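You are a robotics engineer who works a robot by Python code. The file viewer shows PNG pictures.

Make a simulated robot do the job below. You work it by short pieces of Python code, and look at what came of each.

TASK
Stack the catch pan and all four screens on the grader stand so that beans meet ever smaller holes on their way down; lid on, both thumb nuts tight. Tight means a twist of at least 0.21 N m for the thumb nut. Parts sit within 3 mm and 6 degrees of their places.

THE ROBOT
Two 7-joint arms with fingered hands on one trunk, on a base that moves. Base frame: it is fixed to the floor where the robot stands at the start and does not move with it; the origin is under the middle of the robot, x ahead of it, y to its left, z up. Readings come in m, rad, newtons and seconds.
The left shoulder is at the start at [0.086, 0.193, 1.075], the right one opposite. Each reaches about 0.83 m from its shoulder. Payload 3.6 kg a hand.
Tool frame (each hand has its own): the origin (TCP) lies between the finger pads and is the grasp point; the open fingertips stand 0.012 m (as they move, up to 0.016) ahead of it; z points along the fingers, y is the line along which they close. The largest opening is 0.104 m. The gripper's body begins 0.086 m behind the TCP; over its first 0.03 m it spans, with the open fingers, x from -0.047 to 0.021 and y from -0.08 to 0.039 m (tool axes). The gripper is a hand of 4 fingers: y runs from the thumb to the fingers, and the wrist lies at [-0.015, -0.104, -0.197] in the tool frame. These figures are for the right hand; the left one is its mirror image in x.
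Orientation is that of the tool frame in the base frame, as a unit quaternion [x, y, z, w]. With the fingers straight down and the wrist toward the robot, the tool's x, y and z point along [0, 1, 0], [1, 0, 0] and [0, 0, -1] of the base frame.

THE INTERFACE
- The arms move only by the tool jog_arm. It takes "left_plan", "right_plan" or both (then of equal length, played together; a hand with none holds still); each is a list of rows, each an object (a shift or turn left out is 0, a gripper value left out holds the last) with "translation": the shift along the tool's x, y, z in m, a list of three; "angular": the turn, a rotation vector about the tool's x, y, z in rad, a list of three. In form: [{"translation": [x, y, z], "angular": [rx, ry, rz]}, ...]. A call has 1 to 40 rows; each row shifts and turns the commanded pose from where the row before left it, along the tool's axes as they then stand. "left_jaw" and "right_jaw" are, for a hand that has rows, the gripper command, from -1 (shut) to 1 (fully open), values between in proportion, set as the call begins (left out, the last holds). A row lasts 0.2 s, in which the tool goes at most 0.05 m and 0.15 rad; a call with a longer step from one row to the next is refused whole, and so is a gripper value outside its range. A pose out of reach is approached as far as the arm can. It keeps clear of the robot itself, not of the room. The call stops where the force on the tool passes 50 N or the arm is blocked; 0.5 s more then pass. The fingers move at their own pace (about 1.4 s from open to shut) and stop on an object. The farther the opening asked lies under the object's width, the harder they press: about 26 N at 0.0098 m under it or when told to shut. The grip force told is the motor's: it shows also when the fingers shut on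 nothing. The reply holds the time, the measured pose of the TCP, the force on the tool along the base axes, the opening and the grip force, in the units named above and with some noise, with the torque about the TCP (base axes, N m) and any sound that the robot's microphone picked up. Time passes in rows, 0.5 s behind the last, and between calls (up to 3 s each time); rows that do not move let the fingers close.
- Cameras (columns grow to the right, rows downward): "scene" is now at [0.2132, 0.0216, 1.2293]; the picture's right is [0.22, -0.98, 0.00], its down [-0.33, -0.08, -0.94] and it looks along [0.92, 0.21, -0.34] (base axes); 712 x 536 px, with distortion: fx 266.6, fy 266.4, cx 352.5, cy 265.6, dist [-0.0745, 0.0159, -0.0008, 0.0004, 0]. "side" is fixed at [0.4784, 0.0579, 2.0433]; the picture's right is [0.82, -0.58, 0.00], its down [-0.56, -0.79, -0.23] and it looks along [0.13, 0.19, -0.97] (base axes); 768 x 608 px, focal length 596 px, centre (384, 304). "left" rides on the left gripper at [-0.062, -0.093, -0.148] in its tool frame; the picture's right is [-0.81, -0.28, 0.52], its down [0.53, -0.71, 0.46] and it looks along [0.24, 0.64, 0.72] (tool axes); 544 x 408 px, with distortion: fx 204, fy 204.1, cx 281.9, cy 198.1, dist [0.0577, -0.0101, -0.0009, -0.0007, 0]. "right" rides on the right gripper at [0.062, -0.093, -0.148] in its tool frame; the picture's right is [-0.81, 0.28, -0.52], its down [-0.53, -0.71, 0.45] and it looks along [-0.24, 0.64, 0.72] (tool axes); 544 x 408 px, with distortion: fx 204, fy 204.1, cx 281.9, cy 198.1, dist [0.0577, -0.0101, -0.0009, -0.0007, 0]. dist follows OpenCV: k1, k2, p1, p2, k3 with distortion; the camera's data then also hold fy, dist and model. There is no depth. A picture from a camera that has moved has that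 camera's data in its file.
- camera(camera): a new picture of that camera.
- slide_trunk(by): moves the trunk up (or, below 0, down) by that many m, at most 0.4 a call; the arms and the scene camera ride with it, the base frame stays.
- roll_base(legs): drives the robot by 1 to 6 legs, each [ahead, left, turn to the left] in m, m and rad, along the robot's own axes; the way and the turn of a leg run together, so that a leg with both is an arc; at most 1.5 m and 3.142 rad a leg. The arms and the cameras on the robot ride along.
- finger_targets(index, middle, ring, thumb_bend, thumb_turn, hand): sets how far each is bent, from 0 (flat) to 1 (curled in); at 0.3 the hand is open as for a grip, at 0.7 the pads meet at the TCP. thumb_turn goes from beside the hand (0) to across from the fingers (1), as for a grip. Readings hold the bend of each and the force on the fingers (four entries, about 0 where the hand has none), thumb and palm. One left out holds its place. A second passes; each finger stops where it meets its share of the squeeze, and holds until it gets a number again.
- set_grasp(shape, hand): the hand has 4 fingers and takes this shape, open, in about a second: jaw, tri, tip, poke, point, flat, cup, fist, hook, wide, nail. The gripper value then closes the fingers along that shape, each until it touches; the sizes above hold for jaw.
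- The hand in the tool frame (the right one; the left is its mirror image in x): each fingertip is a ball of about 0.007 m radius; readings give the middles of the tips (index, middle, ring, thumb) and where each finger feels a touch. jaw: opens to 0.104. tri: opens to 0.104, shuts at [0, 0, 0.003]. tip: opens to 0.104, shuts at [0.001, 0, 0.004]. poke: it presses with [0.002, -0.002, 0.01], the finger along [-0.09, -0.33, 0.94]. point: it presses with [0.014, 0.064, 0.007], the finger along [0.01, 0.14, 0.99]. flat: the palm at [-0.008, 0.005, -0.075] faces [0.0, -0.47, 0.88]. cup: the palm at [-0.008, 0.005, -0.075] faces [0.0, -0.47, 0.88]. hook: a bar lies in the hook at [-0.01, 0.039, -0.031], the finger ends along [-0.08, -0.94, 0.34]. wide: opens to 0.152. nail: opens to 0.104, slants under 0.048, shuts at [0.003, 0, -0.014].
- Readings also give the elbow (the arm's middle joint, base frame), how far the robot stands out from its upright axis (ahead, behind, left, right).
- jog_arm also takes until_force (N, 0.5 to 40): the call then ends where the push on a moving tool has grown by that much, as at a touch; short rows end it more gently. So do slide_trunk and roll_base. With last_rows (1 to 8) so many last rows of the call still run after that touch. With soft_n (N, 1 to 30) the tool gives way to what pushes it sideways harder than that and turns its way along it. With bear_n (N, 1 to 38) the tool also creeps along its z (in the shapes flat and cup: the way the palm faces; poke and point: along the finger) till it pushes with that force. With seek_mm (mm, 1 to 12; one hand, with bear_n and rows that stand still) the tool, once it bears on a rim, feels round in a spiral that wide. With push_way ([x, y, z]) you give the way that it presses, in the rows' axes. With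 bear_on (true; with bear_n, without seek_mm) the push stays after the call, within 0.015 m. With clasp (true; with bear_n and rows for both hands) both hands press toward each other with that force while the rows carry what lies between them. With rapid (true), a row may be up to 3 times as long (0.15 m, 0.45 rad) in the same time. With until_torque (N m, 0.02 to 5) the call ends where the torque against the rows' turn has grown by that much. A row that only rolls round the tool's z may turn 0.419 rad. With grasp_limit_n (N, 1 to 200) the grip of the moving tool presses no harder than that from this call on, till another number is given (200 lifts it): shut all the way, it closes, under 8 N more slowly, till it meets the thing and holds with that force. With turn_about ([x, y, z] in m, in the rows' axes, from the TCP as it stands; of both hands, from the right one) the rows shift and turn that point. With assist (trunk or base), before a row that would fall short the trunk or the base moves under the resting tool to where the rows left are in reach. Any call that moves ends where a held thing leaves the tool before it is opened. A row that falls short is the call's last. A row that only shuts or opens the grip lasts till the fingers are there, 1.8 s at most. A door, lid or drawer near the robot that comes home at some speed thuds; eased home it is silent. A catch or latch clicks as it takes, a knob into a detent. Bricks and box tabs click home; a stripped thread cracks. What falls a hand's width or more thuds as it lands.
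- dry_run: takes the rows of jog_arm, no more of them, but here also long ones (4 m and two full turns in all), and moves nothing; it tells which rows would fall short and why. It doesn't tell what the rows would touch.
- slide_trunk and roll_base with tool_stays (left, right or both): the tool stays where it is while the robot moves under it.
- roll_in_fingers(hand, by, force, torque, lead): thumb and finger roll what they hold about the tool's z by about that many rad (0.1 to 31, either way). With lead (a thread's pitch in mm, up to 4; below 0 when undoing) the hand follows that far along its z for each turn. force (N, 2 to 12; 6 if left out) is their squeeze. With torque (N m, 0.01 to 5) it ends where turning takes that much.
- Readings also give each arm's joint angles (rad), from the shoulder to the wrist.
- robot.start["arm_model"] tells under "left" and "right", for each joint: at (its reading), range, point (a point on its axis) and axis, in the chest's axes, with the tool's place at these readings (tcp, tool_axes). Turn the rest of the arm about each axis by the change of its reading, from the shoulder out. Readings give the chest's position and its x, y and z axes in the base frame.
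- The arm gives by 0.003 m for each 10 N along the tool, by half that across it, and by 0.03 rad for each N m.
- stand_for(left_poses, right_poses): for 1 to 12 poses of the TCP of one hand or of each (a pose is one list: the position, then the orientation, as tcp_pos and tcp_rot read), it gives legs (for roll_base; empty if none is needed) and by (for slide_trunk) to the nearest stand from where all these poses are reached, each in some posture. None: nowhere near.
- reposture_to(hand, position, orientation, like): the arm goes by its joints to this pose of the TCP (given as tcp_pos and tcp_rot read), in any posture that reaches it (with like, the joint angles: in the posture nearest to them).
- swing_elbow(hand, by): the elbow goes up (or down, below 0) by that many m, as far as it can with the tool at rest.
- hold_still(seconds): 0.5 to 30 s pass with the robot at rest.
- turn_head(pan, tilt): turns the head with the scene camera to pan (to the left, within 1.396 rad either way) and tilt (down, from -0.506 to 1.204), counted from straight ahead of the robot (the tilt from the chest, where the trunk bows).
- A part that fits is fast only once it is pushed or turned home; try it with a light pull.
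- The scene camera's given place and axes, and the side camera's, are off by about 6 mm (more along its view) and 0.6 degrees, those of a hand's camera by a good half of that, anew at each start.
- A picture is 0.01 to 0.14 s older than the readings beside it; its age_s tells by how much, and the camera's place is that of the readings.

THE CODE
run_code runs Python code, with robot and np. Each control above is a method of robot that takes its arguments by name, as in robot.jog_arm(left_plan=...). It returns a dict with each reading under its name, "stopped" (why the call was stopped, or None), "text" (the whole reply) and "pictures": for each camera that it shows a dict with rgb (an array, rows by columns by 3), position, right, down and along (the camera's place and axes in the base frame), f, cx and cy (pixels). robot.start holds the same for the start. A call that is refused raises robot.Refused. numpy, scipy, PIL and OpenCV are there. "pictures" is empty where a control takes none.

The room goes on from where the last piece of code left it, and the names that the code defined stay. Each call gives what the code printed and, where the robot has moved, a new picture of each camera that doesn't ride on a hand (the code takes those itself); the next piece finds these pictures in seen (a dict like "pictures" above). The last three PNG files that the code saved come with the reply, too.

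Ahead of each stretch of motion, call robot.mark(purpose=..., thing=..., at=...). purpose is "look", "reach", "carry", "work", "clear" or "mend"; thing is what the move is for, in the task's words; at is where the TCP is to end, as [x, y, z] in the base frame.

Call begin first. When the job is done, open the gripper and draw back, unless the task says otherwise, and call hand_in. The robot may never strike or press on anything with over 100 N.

Request:
begin()

```text
The code runs in /workdir/runs/start0.
time_s: 0.0
left_tcp_pos: [0.3075, 0.394, 1.1041]
left_tcp_rot: [0.707, 0.707, -0.001, 0.0]
left_contact_force: [0.7, 0.1, -0.1]
left_moment: [0.02, 0.0, -0.01]
left_gripper_width: 0.1035
left_grasp_force: 0.0
left_shape: jaw
left_bend: [0.3, 0.3, 0.3, 0.3, 0.97]
left_finger forces: [0.0, 0.0, 0.0, 0.1, 0.0, 0.0]
left_fingertips: [[-0.0059, 0.0582, 0.0027], [0.011, 0.0592, 0.0044], [0.0285, 0.0601, -0.0002], [0.0001, -0.0584, 0.0014]]
left_joint angles: [0.302, 1.419, 1.405, 2.164, 1.763, -2.002, 0.492]
left_elbow: [0.0846, 0.5065, 1.0558]
right_tcp_pos: [0.3546, 0.0221, 1.0383]
right_tcp_rot: [0.708, 0.707, 0.001, 0.0]
right_contact_force: [0.2, -0.4, -0.1]
right_moment: [0.01, 0.01, 0.04]
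right_gripper_width: 0.1036
right_grasp_force: 0.0
right_shape: jaw
right_bend: [0.3, 0.3, 0.3, 0.3, 0.97]
right_finger forces: [0.0, 0.0, 0.0, 0.0, 0.0, 0.0]
right_fingertips: [[0.0063, 0.0584, 0.0028], [-0.0107, 0.0592, 0.0046], [-0.0277, 0.0584, 0.0], [0.0, -0.0587, 0.0014]]
right_joint angles: [2.475, 0.264, -1.173, 2.281, -1.632, 2.011, -1.204]
right_elbow: [0.3714, -0.249, 1.18]
trunk travel left (down, up): [-0.304, 0.232]
robot x, y, heading: [0.0019, -0.0002, -0.004]
stands out: [0.452, 0.283, 0.569, 0.321]
chest position: [0.0705, -0.001, 1.0859]
chest axes: [[0.8288, 0.0, -0.5596], [0.0, 1.0, 0.0], [0.5596, 0.0, 0.8288]]
head pan, tilt: [0.222, 0.351]
at 0 s; pictures: scene, side
```

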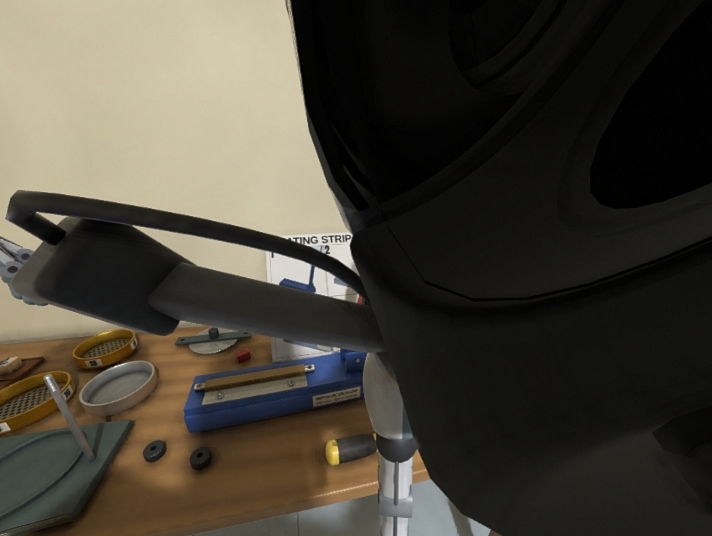

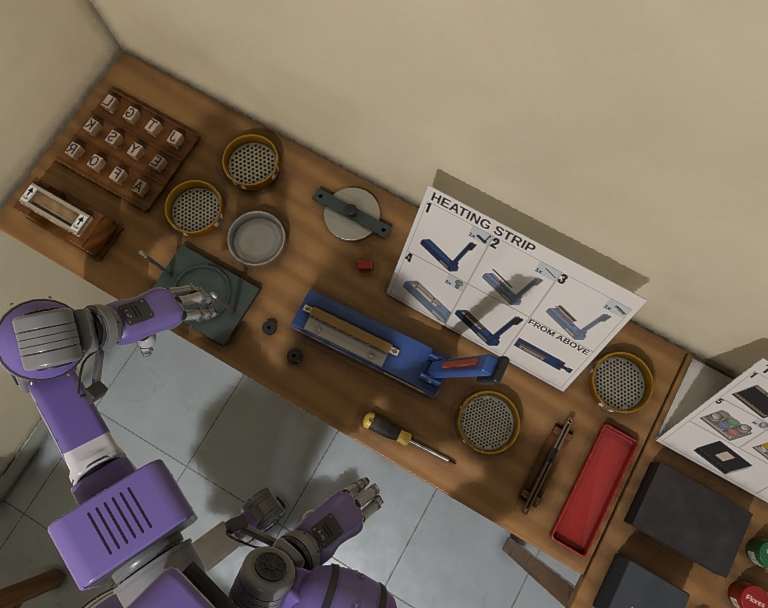

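```python
import numpy as np, cv2
from PIL import Image
print(robot.start.keys())
for k,v in robot.start['pictures'].items():
    print(k,{a:(b if a!='rgb' else b.shape) for a,b in v.items()})
print(robot.start['arm_model'])
def crop(img,box,scale,name):
    im=Image.fromarray(img).crop(box); im=im.resize((int(im.width*scale),int(im.height*scale)),Image.BICUBIC); im.save(name)
S=robot.start['pictures']['side']['rgb']
crop(S,(120,110,410,380),4,'a.png')
crop(S,(430,320,690,490),4,'b.png')
crop(robot.start['pictures']['scene']['rgb'],(0,300,300,536),4,'c.png')
```

```text
dict_keys(['stopped', 'text', 'time_s', 'left_tcp_pos', 'left_tcp_rot', 'left_contact_force', 'left_moment', 'left_gripper_width', 'left_grasp_force', 'left_shape', 'left_bend', 'left_finger forces', 'left_fingertips', 'left_joint angles', 'left_elbow', 'right_tcp_pos', 'right_tcp_rot', 'right_contact_force', 'right_moment', 'right_gripper_width', 'right_grasp_force', 'right_shape', 'right_bend', 'right_finger forces', 'right_fingertips', 'right_joint angles', 'right_elbow', 'trunk travel left (down, up)', 'robot x, y, heading', 'stands out', 'chest position', 'chest axes', 'head pan, tilt', 'pictures', 'arm_model'])
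scene {'position': array([0.2132, 0.0216, 1.2293]), 'right': array([ 0.2197, -0.9756,  0.    ]), 'down': array([-0.3345, -0.0753, -0.9394]), 'along': array([ 0.9164,  0.2064, -0.3429]), 'f': 266.6, 'cx': 352.5, 'cy': 265.6, 'fy': 266.4, 'dist': array([-0.0745,  0.0159, -0.0008,  0.0004,  0.    ]), 'model': 'radial', 'age_s': 0.023, 'rgb': (536, 712, 3)}
right {'position': array([0.2611, 0.0843, 1.187 ]), 'right': array([ 0.2749, -0.8103,  0.5175]), 'down': array([-0.7124, -0.5331, -0.4563]), 'along': array([ 0.6456, -0.2433, -0.7239]), 'f': 204.0, 'cx': 281.9, 'cy': 198.1, 'fy': 204.1, 'dist': array([ 0.0577, -0.0101, -0.0009, -0.0007,  0.    ]), 'model': 'radial', 'age_s': 0.027, 'rgb': (408, 544, 3)}
left {'position': array([0.2154, 0.3304, 1.2523]), 'right': array([-0.2755, -0.81  , -0.5176]), 'down': array([-0.7134,  0.5332, -0.4546]), 'along': array([ 0.6443,  0.244 , -0.7248]), 'f': 204.0, 'cx': 281.9, 'cy': 198.1, 'fy': 204.1, 'dist': array([ 0.0577, -0.0101, -0.0009, -0.0007,  0.    ]), 'model': 'radial', 'age_s': 0.053, 'rgb': (408, 544, 3)}
side {'position': array([0.4784, 0.0579, 2.0433]), 'right': array([ 0.816 , -0.5781,  0.    ]), 'down': array([-0.5624, -0.7939, -0.231 ]), 'along': array([ 0.1336,  0.1885, -0.9729]), 'f': 596.2, 'cx': 384.0, 'cy': 304.0, 'age_s': 0.032, 'rgb': (608, 768, 3)}
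{'left': {'at': [0.30212, 1.41878, 1.40412, 2.16421, 1.76313, -2.00137, 0.49166], 'range': [[-1.15192, 2.96706], [-0.40143, 2.56563], [-2.56563, 2.56563], [0.03491, 2.51327], [-2.86234, 2.86234], [-2.00713, 2.00713], [-3.00197, 3.00197]], 'point': [[0.02, 0.1246, 0.0], [0.02, 0.1926, 0.0], [0.0242, 0.2851, -0.0135], [0.0302, 0.5054, -0.0165], [0.0168, 0.4922, 0.0783], [-0.0096, 0.4081, 0.2532], [0.0425, 0.4081, 0.2353]], 'axis': [[0.0, -1.0, 0.0], [0.9547, 0.0, 0.2976], [-0.0451, -0.9885, 0.1445], [0.9903, -0.0251, 0.137], [0.1344, 0.429, -0.8932], [-0.1537, -0.8815, -0.4465], [-0.9457, 0.0002, 0.325]], 'slides': [False, False, False, False, False, False, False], 'tcp': [0.1874, 0.3931, 0.1482], 'tool_axes': [[0.0003, 1.0, 0.0001], [0.8287, -0.0003, 0.5596], [0.5596, -0.0001, -0.8287]]}, 'right': {'at': [2.47488, 0.2632, -1.17321, 2.2808, -1.63206, 2.00992, -1.2041], 'range': [[-1.15192, 2.96706], [-0.40143, 2.56563], [-2.56563, 2.56563], [0.03491, 2.51327], [-2.86234, 2.86234], [-2.00713, 2.00713], [-3.00197, 3.00197]], 'point': [[0.02, -0.1246, 0.0], [0.02, -0.1926, 0.0], [0.0759, -0.217, 0.071], [0.2018, -0.2478, 0.2492], [0.1652, -0.1588, 0.2585], [0.0658, 0.0066, 0.2252], [0.1179, 0.0066, 0.2073]], 'axis': [[0.0, -1.0, 0.0], [0.7859, 0.0, -0.6184], [0.5971, -0.2601, 0.7588], [-0.7869, -0.3738, 0.491], [-0.5075, 0.8447, -0.1701], [-0.3023, -0.3594, -0.8828], [0.9461, -0.0002, -0.3239]], 'slides': [False, False, False, False, False, False, False], 'tcp': [0.2629, 0.0216, 0.1204], 'tool_axes': [[0.0, 1.0, -0.0009], [0.8281, 0.0005, 0.5607], [0.5607, -0.0007, -0.8281]]}}
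at 0 s; pictures: a.png, b.png, c.png
```

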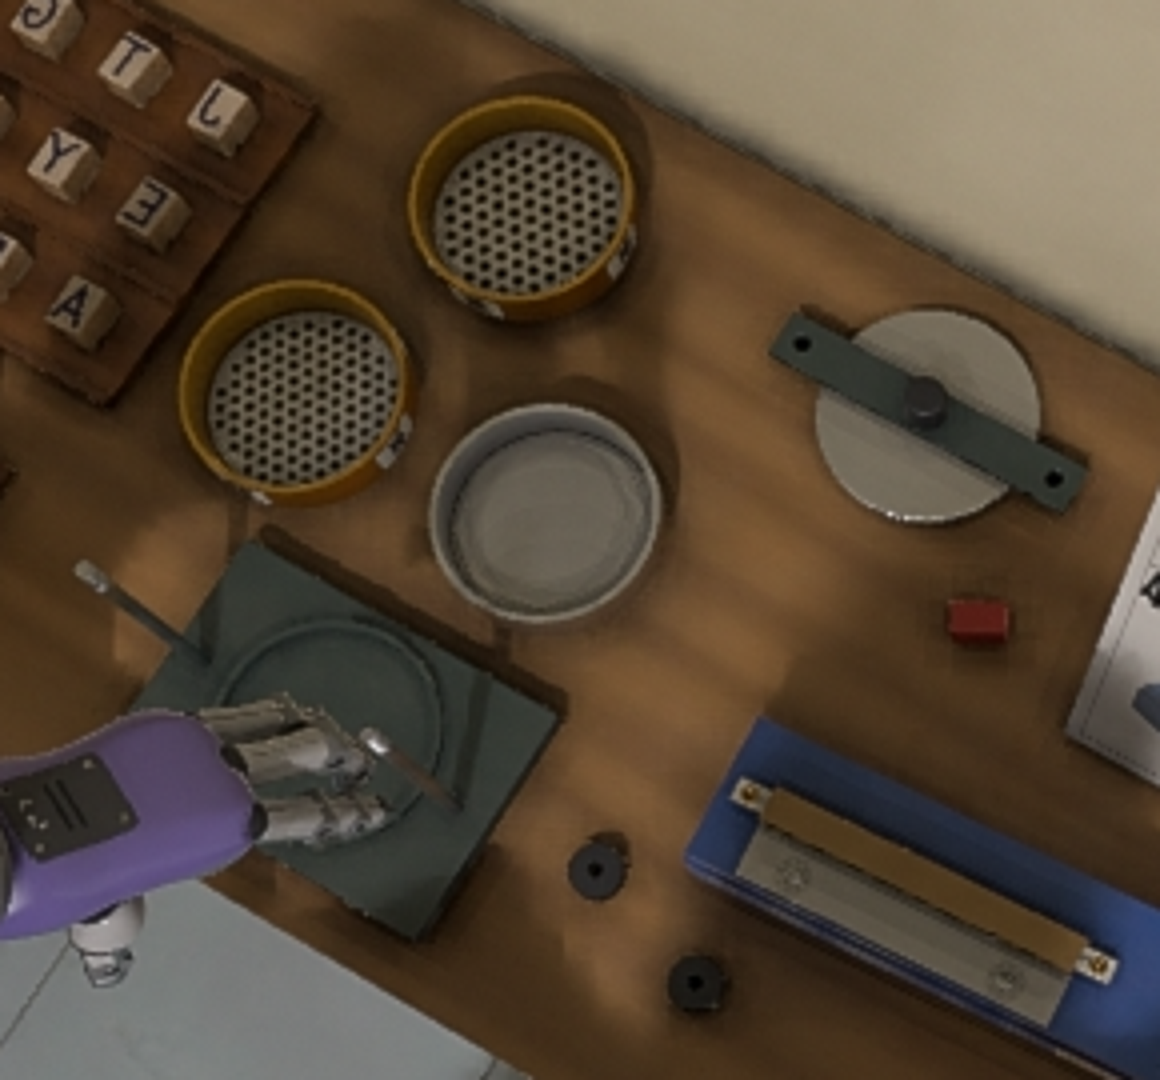

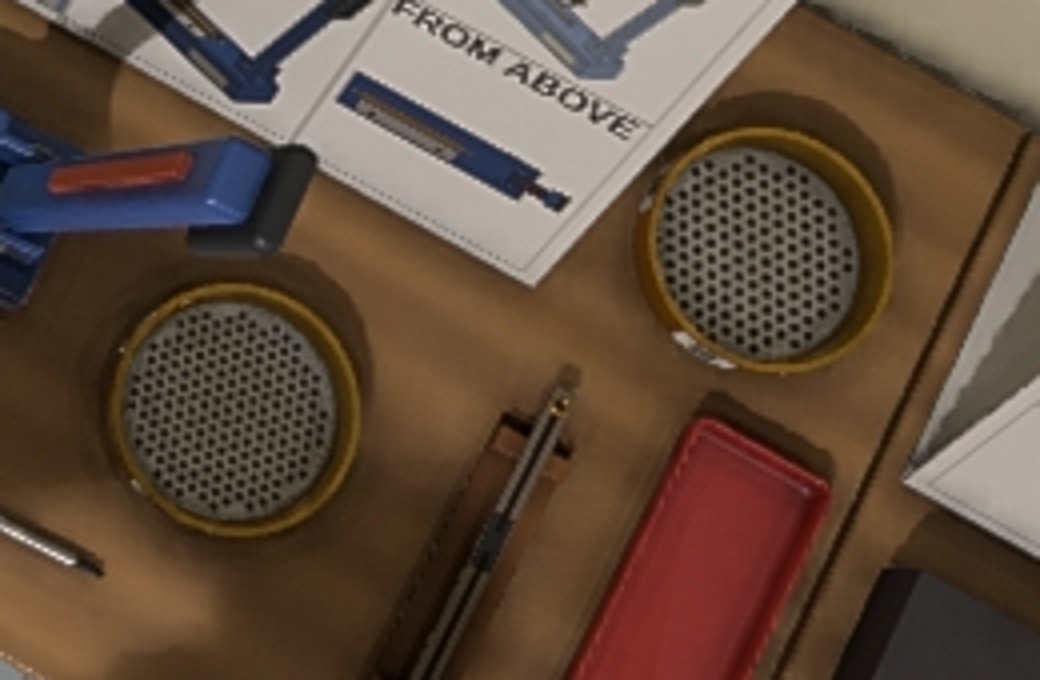

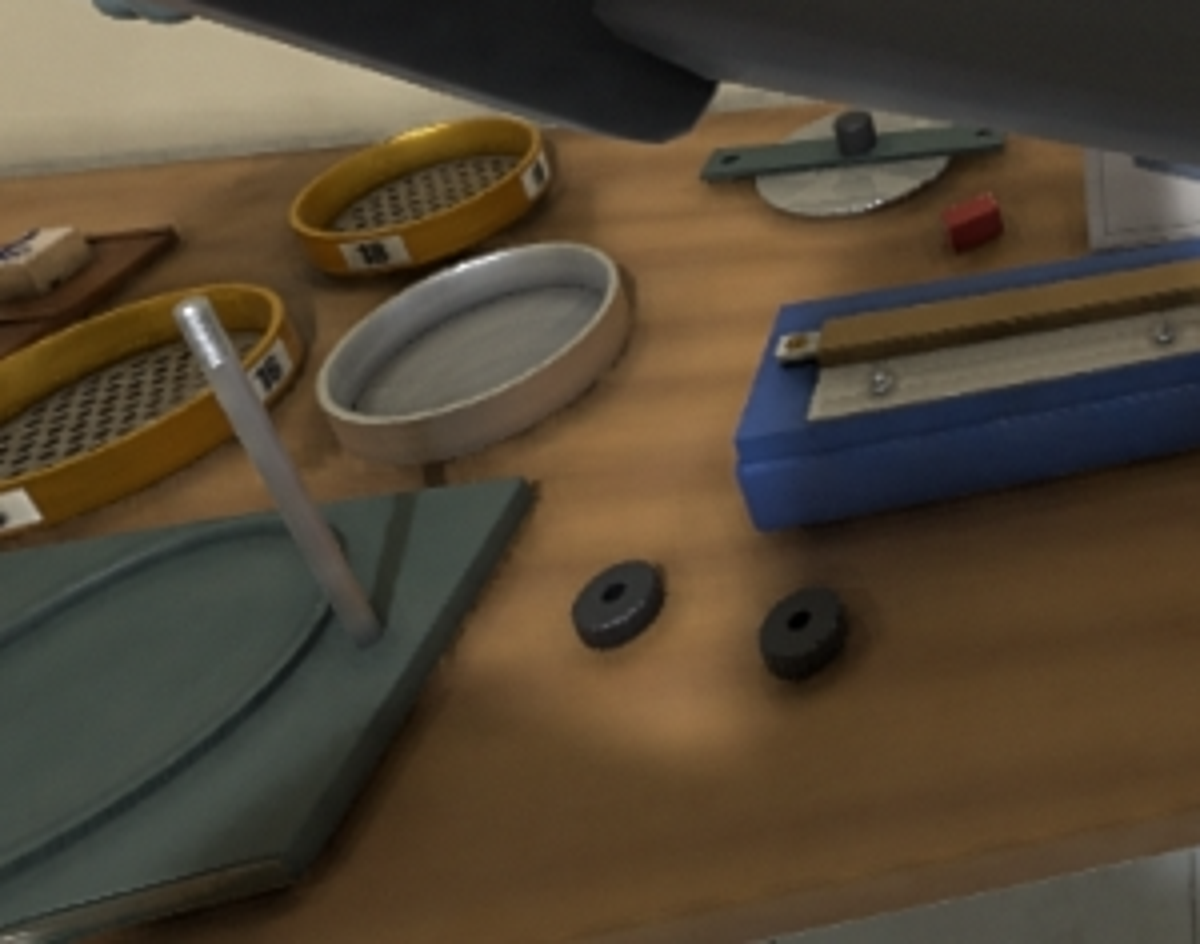

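```python
from scipy.spatial.transform import Rotation as Rot
from scipy.optimize import least_squares
P0=robot.start['pictures']
def camK(c):
    return np.array([[c['f'],0,c['cx']],[0,c.get('fy',c['f']),c['cy']],[0,0,1.]]), np.array(c.get('dist',np.zeros(5)),float)
def camR(c): return np.array([c['right'],c['down'],c['along']],float)
def proj(c,X):
    X=np.atleast_2d(np.array(X,float)); K,d=camK(c)
    Y=(X-np.array(c['position']))@camR(c).T
    uv,_=cv2.projectPoints(Y.reshape(-1,1,3),np.zeros(3),np.zeros(3),K,d)
    return uv.reshape(-1,2)
def ray(c,uv):
    K,d=camK(c); uv=np.atleast_2d(np.array(uv,float))
    n=cv2.undistortPointsIter(uv.reshape(-1,1,2),K,d,None,None,(cv2.TERM_CRITERIA_COUNT|cv2.TERM_CRITERIA_EPS,60,1e-10)).reshape(-1,2)
    v=np.c_[n,np.ones(len(n))]@camR(c)
    return v/np.linalg.norm(v,axis=1)[:,None]
def onz(c,uv,z):
    v=ray(c,uv); p=np.array(c['position']); t=(z-p[2])/v[:,2]
    return p+v*t[:,None]
def tri(obs):
    A=np.zeros((3,3));b=np.zeros(3)
    for c,uv in obs:
        v=ray(c,uv)[0];M=np.eye(3)-np.outer(v,v);A+=M;b+=M@np.array(c['position'])
    X=np.linalg.solve(A,b)
    return X,[np.round(proj(c,X)[0]-uv,1) for c,uv in obs]
np.set_printoptions(precision=4,suppress=True,linewidth=160)
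crop(P0['left']['rgb'],(0,0,544,408),2.5,'a.png')
crop(P0['right']['rgb'],(0,0,544,408),2.5,'b.png')
sd=P0['side'];sc=P0['scene']
def A(u,v): return (120+u/4-0.5,110+v/4-0.5)
def C(u,v): return (u/4-0.5,300+v/4-0.5)
for n,a,c in [('nut1',(596,870),(614,593)),('nut2',(695,984),(799,620)),('rodR top',(374,742),(192,310)),('rodR base',(455,800),(365,635)),('plate corner',(560,712),(524,482)),('plate corner2',(412,936),(285,858)),('lidhole',(802,343),(730,159)),('lidhole2',(1053,479),(984,132)),('knob',(925,398),(854,118)),('blue',(688,858),(737,440))]:
    print(n,tri([(sd,A(*a)),(sc,C(*c))]))
```

```text
nut1 (array([0.4174, 0.4001, 0.8077]), [array([-1.8, -0.2]), array([ 2.7, -0.9])])
nut2 (array([0.4278, 0.3188, 0.8072]), [array([-1.2, -0.3]), array([ 1.8, -0.5])])
rodR top (array([0.3731, 0.4617, 0.9821]), [array([-2.9,  0.2]), array([ 5.8, -1.3])])
rodR base (array([0.3758, 0.4734, 0.8145]), [array([-2.5,  0. ]), array([ 4.5, -1.7])])
plate corner (array([0.4476, 0.4836, 0.8101]), [array([-2.3, -0.2]), array([ 3.2, -0.9])])
plate corner2 (array([0.3189, 0.4258, 0.8079]), [array([-2. ,  0.1]), array([ 4.7, -2.5])])
lidhole (array([0.6725, 0.5828, 0.8137]), [array([-1.5, -0.4]), array([ 1.4, -0.2])])
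lidhole2 (array([0.7408, 0.4361, 0.8148]), [array([-0.8, -0.4]), array([ 0.7, -0. ])])
knob (array([0.7061, 0.5076, 0.8365]), [array([-1.1, -0.4]), array([ 1. , -0.1])])
blue (array([0.4618, 0.3649, 0.856 ]), [array([-1.6, -0.4]), array([ 2.2, -0.5])])
at 0 s; pictures: a.png, b.png
```

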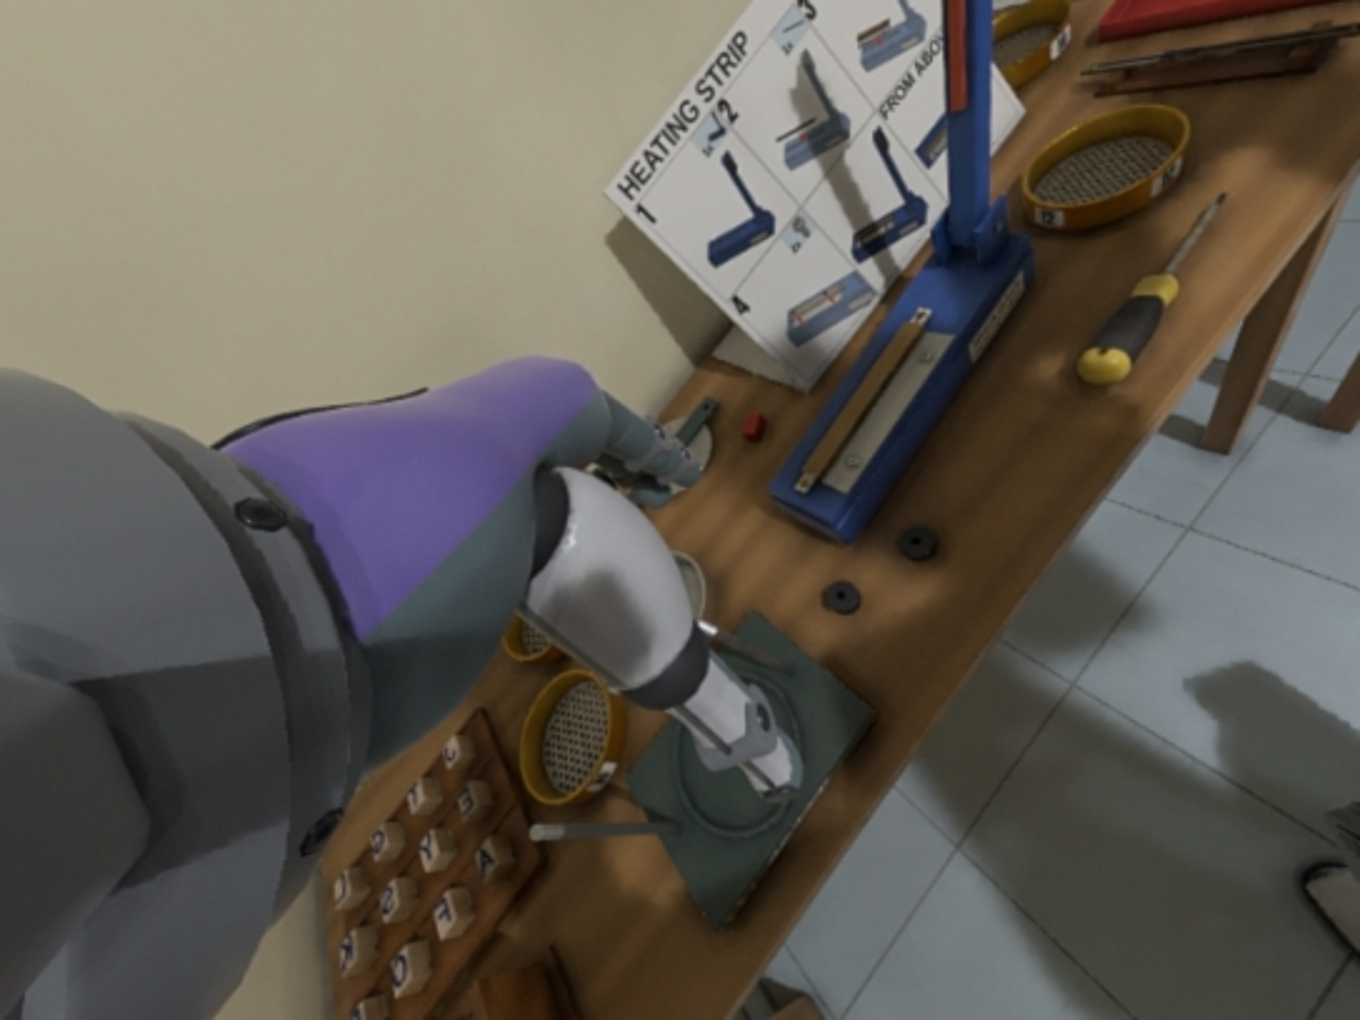

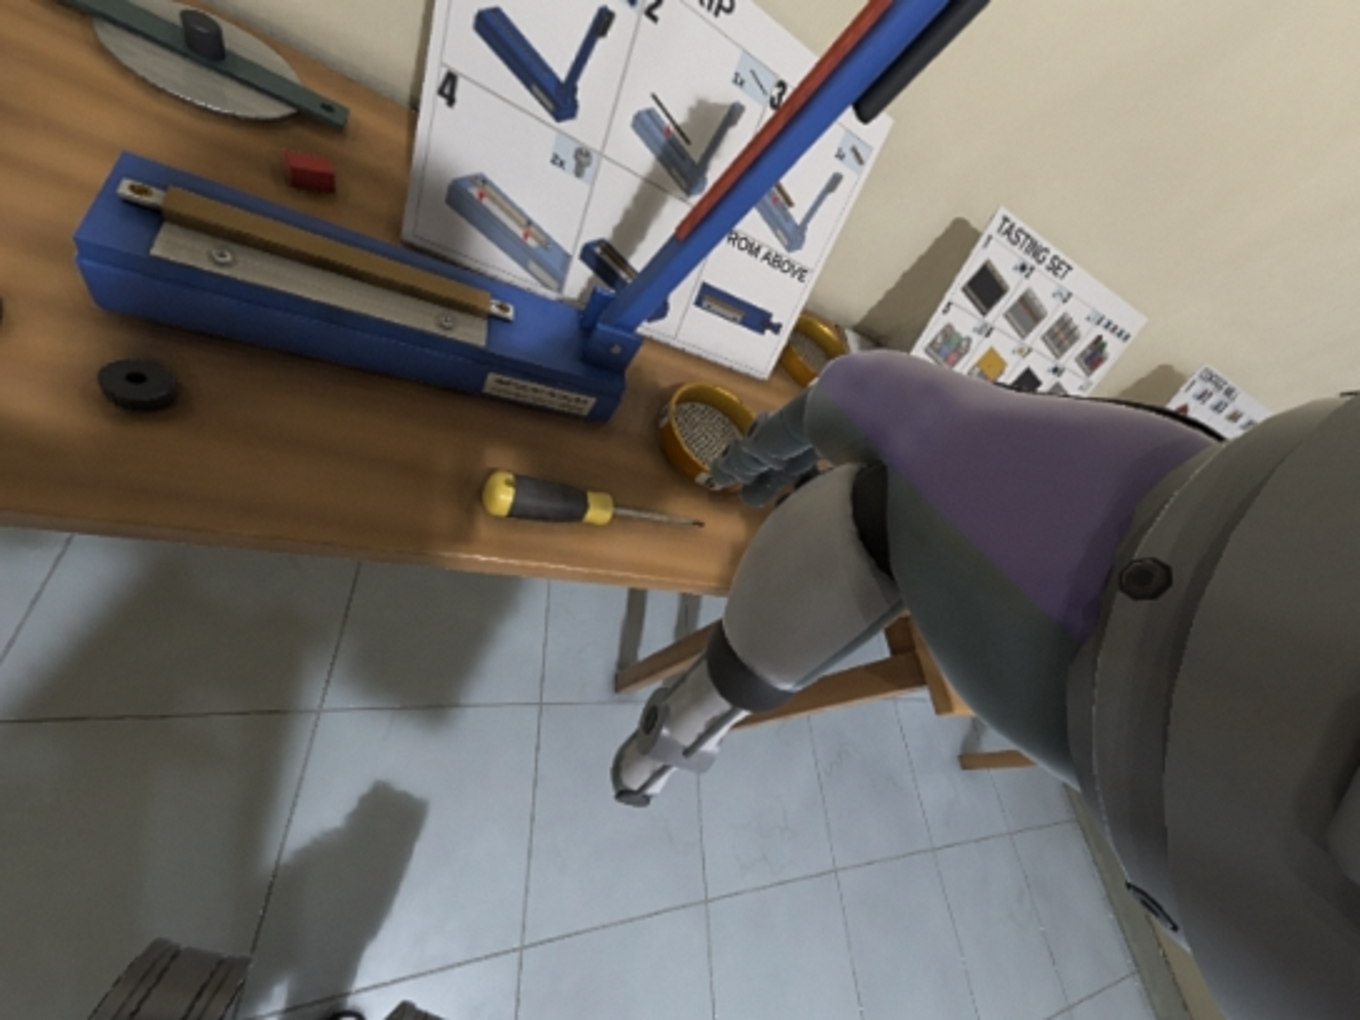

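```python
L=P0['left']['rgb']
ims=[robot.camera(camera='left')['pictures']['left']['rgb'].astype(float) for i in range(6)]
Lm=np.mean(ims,0).astype(np.uint8)
crop(Lm,(390,0,490,100),10,'a.png')
ims=[robot.camera(camera='side')['pictures']['side']['rgb'].astype(float) for i in range(6)]
Sm=np.mean(ims,0).astype(np.uint8)
def ortho(c,img,cx,cy,z,half,res=0.0004):
    n=int(2*half/res)
    g=(np.arange(n)-n/2+0.5)*res
    # picture up = +x, right = -y
    X,Y=np.meshgrid(-g+cx,-g+cy,indexing='ij')
    uv=proj(c,np.c_[X.ravel(),Y.ravel(),np.full(X.size,z)]).astype(np.float32).reshape(n,n,2)
    return cv2.remap(img,uv[...,0],uv[...,1],cv2.INTER_CUBIC)
out=[]
for uv in [(252,163),(195,210),(488,422),(619,383)]:
    p=onz(sd,uv,0.81)[0];print(p)
    out.append(ortho(sd,Sm,p[0],p[1],0.81,0.085,0.0003))
Image.fromarray(np.vstack([np.hstack(out[:2]),np.hstack(out[2:])])).save('b.png')
for o in out:
    g=cv2.cvtColor(o,cv2.COLOR_RGB2GRAY).astype(float);n=g.shape[0]
    yy,xx=np.mgrid[:n,:n];r=np.hypot(xx-n/2,yy-n/2)*0.0003
    w=np.clip(1-(r/0.045)**2,0,1);g=(g-(g*w).sum()/w.sum())*w
    F=np.abs(np.fft.fft2(g,(4096,4096)));f=np.fft.fftfreq(4096,0.0003);fr=np.hypot(*np.meshgrid(f,f));F[fr<60]=0
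    i=np.unravel_index(F.argmax(),F.shape);print('pitch',1/fr[i]/0.866)
```

```text
[0.5938 0.7351 0.81  ]
[0.4305 0.7123 0.81  ]
[ 0.6777 -0.0262  0.81  ]
[ 0.9463 -0.1198  0.81  ]
pitch 0.010356933181160995
pitch 0.009209028280293468
pitch 0.006923541908839403
pitch 0.008096590802150425
at 0 s; pictures: a.png, b.png
```

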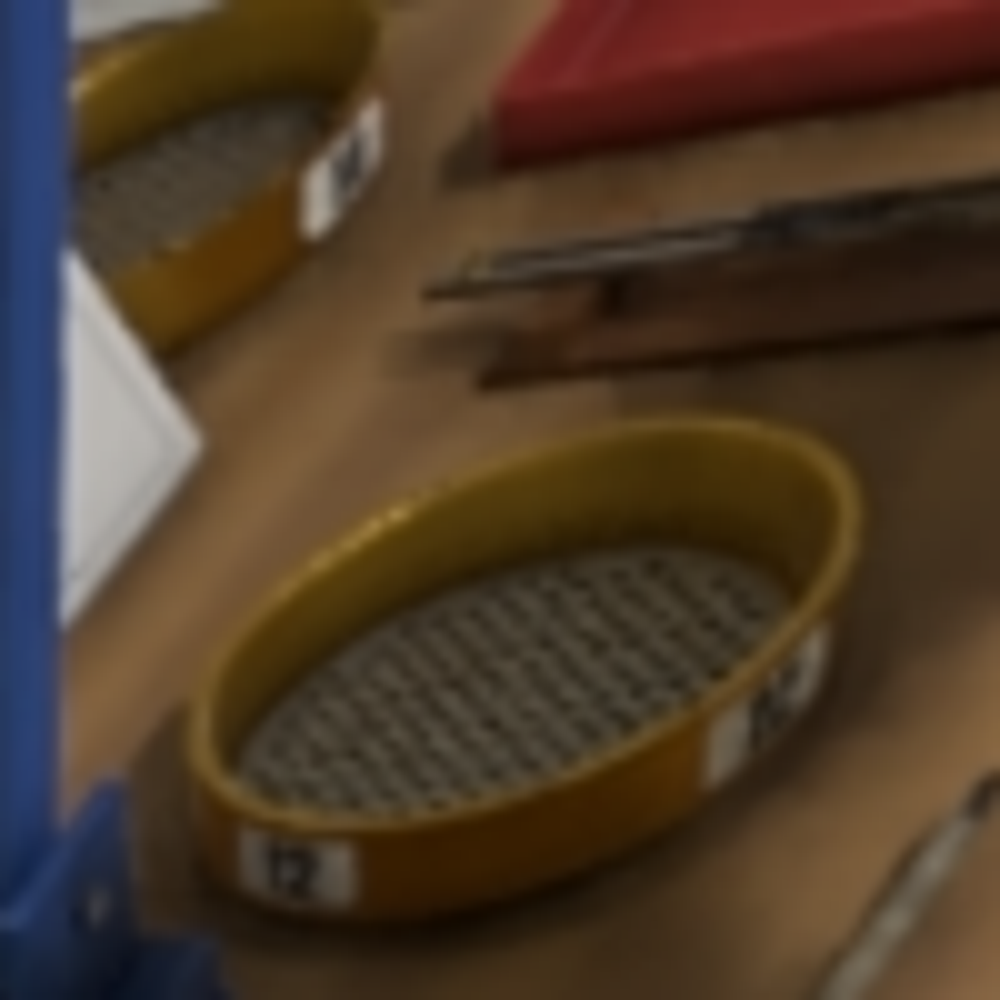

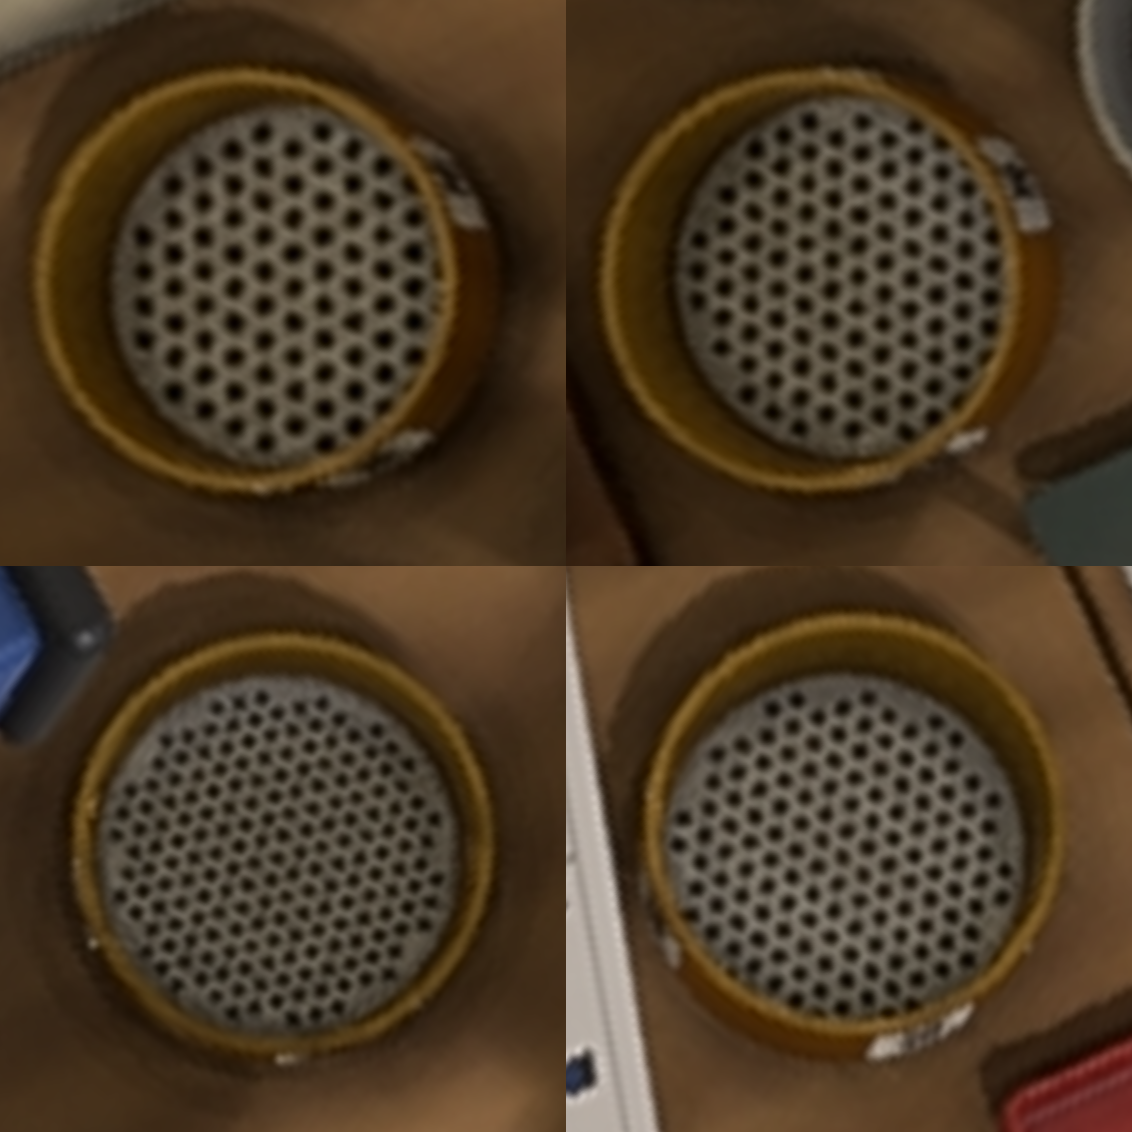

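```python
crop(Sm,(0,0,768,608),2,'a.png')
for n,uv,z in [('bench BL',(122,51),0.8),('bench FL',(0,230),0.8),('bench FR',(575,575),0.8),('bench BR',(690,353),0.8),('front mid',(300,408),0.8),('floorwall1',(0,482),0),('floorwall2',(40,430),0),('wood',(60,575),0),('wood2',(0,590),0),('leg',(510,540),0)]:
    print(n,onz(sd,uv,z))
crop(Sm,(0,380,260,608),5,'b.png')
```

```text
bench BL [[0.4978 1.1656 0.8   ]]
bench FL [[0.0542 0.9261 0.8   ]]
bench FR [[ 0.6392 -0.3545  0.8   ]]
bench BR [[ 1.1129 -0.1595  0.8   ]]
front mid [[0.3809 0.2192 0.8   ]]
floorwall1 [[-0.6196  0.693   0.    ]]
floorwall2 [[-0.4337  0.7664  0.    ]]
wood [[-0.5936  0.3267  0.    ]]
wood2 [[-0.7693  0.3973  0.    ]]
leg [[ 0.6386 -0.4181  0.    ]]
at 0 s; pictures: a.png, b.png
```

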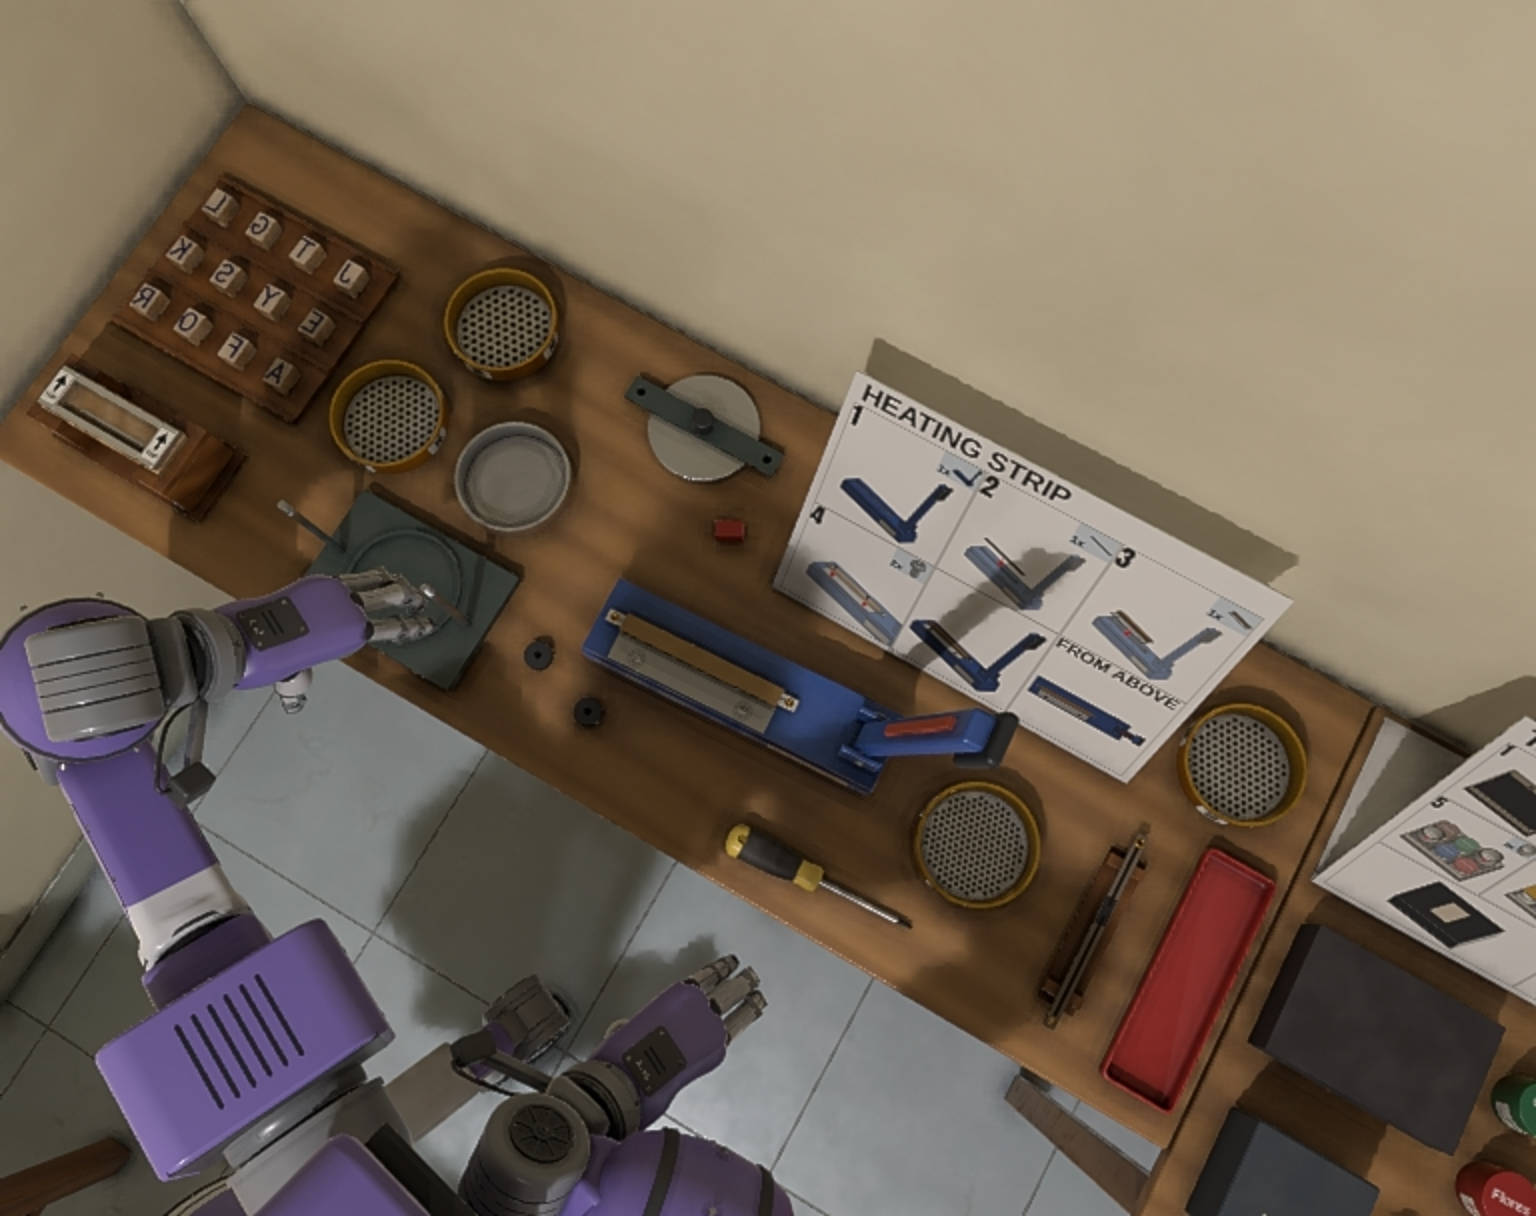

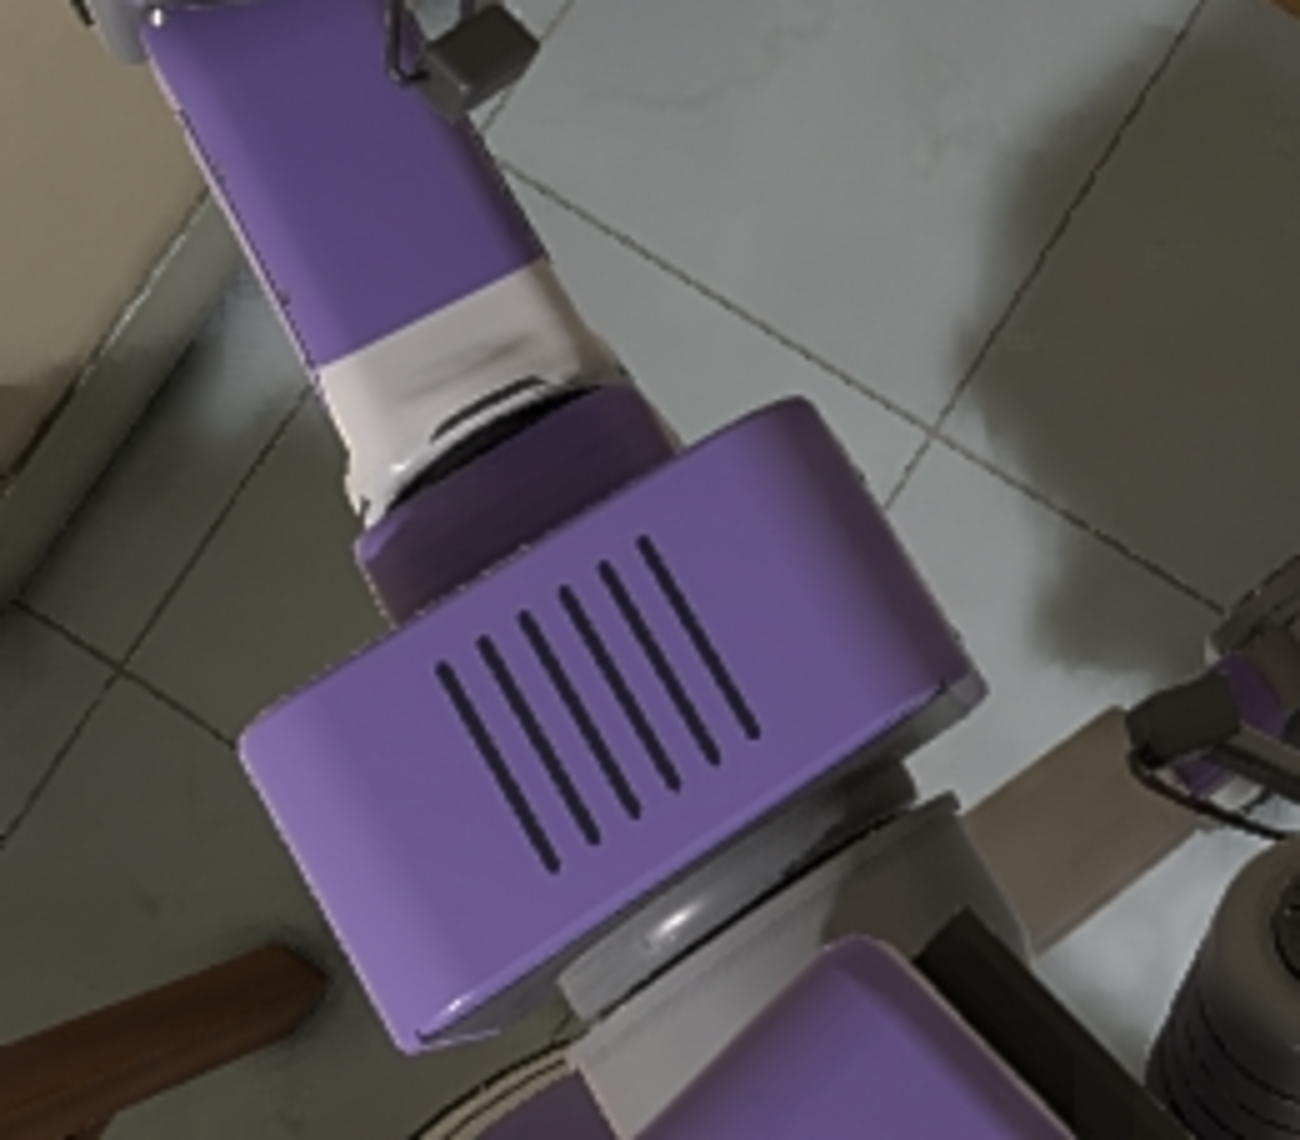

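```python
TH=np.radians(24.56)
U=np.array([np.cos(TH),np.sin(TH),0]);V=np.array([-np.sin(TH),np.cos(TH),0]);Z=np.array([0,0,1.])
def B(u,v,z): return u*U+v*V+z*Z
def uvz(p): p=np.array(p); return np.stack([p@U,p@V,p@Z],-1)
def Rdown(psi):  # psi in deg relative to bench normal
    a=TH+np.radians(psi)
    return np.array([[-np.sin(a),np.cos(a),0],[np.cos(a),np.sin(a),0],[0,0,-1]]).T
def pose(p,R): return list(map(float,p))+list(map(float,Rot.from_matrix(R).as_quat()))
lc=P0['left'];rc=P0['right']
h=lambda u,v,s:(u/s-0.5,v/s-0.5)
for n,obs in [('sealer pad low',[(sd,h(985,757,2)),(rc,h(868,112,2.5))]),
 ('red low',[(sd,h(888,729,2)),(rc,h(680,236,2.5)),(lc,h(957,108,2.5))]),
 ('poster BR',[(sd,h(1127,782,2)),(rc,h(766,379,2.5)),(lc,h(1025,112,2.5))]),
 ('poster TR',[(sd,h(1292,600,2)),(rc,h(893,120,2.5))]),
 ('poster TL',[(sd,h(857,372,2)),(lc,h(604,190,2.5))]),
 ('poster BL',[(sd,h(774,585,2)),(lc,h(808,390,2.5)),(rc,h(402,240,2.5))]),
 ('rodL top',[(sd,A(88,572)),(lc,h(536,832,2.5))]),
 ('rodL base',[(sd,A(203,657)),(lc,h(672,827,2.5))]),
 ('nut2',[(sd,A(695,984)),(lc,h(918,542,2.5)),(rc,h(135,378,2.5))]),
 ('lidhole2',[(sd,A(1053,479)),(lc,h(708,406,2.5)),(rc,h(327,106,2.5))]),
 ('sdriver tip',[(sd,h(909,925,2)),(lc,h(1224,196,2.5)),(rc,h(704,524,2.5))]),
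 ]:
    X,e=tri(obs);print(n,uvz(X),e)
print('wheel',onz(sd,(262,505),0.12),onz(sd,(285,500),0.08))
print('legs',uvz(onz(lc,h(1215,450,2.5),0)),uvz(onz(rc,h(625,690,2.5),0)),uvz(onz(sd,(510,540),0)))
pp={'pan':(256.3,238),'18':(250,159.5),'16':(193.5,207.5),'12':(488.5,422),'14':(621,382)}
for k in pp: print(k,uvz(onz(sd,pp[k],0.83)))
Lp=[pose(B(0.70,0.31,0.83),Rdown(0)),pose(B(0.69,0.465,0.83),Rdown(10)),pose(B(0.85,0.415,0.83),Rdown(10)),pose(B(0.855,0.162,0.83),Rdown(0)),pose(B(0.541,0.35,0.84),Rdown(0)),pose(B(0.541,0.35,1.03),Rdown(0))]
Rp=[pose(B(0.603,-0.31,0.83),Rdown(0)),pose(B(0.807,-0.508,0.83),Rdown(-20)),pose(B(0.541,0.35,0.86),Rdown(30)),pose(B(0.541,0.35,1.03),Rdown(30))]
print(robot.stand_for(left_poses=Lp,right_poses=Rp)['text'])
print(robot.stand_for(left_poses=Lp)['text'])
print(robot.stand_for(right_poses=Rp)['text'])
```

```text
sealer pad low [ 0.6342 -0.2382  1.11  ] [array([-0.9, -1.6]), array([1.3, 1.4])]
red low [ 0.6336 -0.1682  0.9861] [array([0.4, 0.8]), array([ 0.1, -0.9]), array([-0.2,  0.9])]
poster BR [ 0.7405 -0.4108  0.8023] [array([-0. ,  0.1]), array([ 0.5, -0.4]), array([-0.1,  0.9])]
poster TR [ 0.8889 -0.4083  1.0641] [array([0.1, 0.1]), array([-0.1, -0. ])]
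poster TL [0.8851 0.0106 1.0657] [array([0.2, 0.2]), array([-0.2,  0.1])]
poster BL [0.7379 0.0104 0.8014] [array([-0.4,  0.8]), array([-0.6,  1. ]), array([ 1.8, -0.3])]
rodL top [0.5362 0.4306 0.9673] [array([-0.5, -0.2]), array([ 0.4, -0.6])]
rodL base [0.5397 0.4338 0.807 ] [array([-0.1, -0.1]), array([ 0.1, -0.1])]
nut2 [0.5183 0.109  0.814 ] [array([-1.3,  1.3]), array([-1.7,  0.3]), array([3.9, 0.1])]
lidhole2 [0.8532 0.0871 0.8136] [array([-0.6,  0.9]), array([-1.2,  0.3]), array([2. , 1.2])]
sdriver tip [ 0.4995 -0.2855  0.8042] [array([0.1, 1.5]), array([-0.8,  0.9]), array([ 0.1, -0.9])]
wheel [[0.0703 0.1295 0.12  ]] [[0.1288 0.1019 0.08  ]]
legs [[ 0.5054 -0.5409  0.    ]] [[ 0.4824 -0.5503  0.    ]] [[ 0.407  -0.6457  0.    ]]
pan [[0.6968 0.3088 0.83  ]]
18 [[0.8443 0.4211 0.83  ]]
16 [[0.6871 0.4651 0.83  ]]
12 [[ 0.6036 -0.3038  0.83  ]]
14 [[ 0.8091 -0.4991  0.83  ]]
legs: None
by: None
legs: [[0.15, 0.075, 0.0]]
by: 0.0
legs: [[0.225, 0.075, 0.0], [0.0, 0.0, 1.047]]
by: 0.1
at 0 s; pictures: scene, side
```

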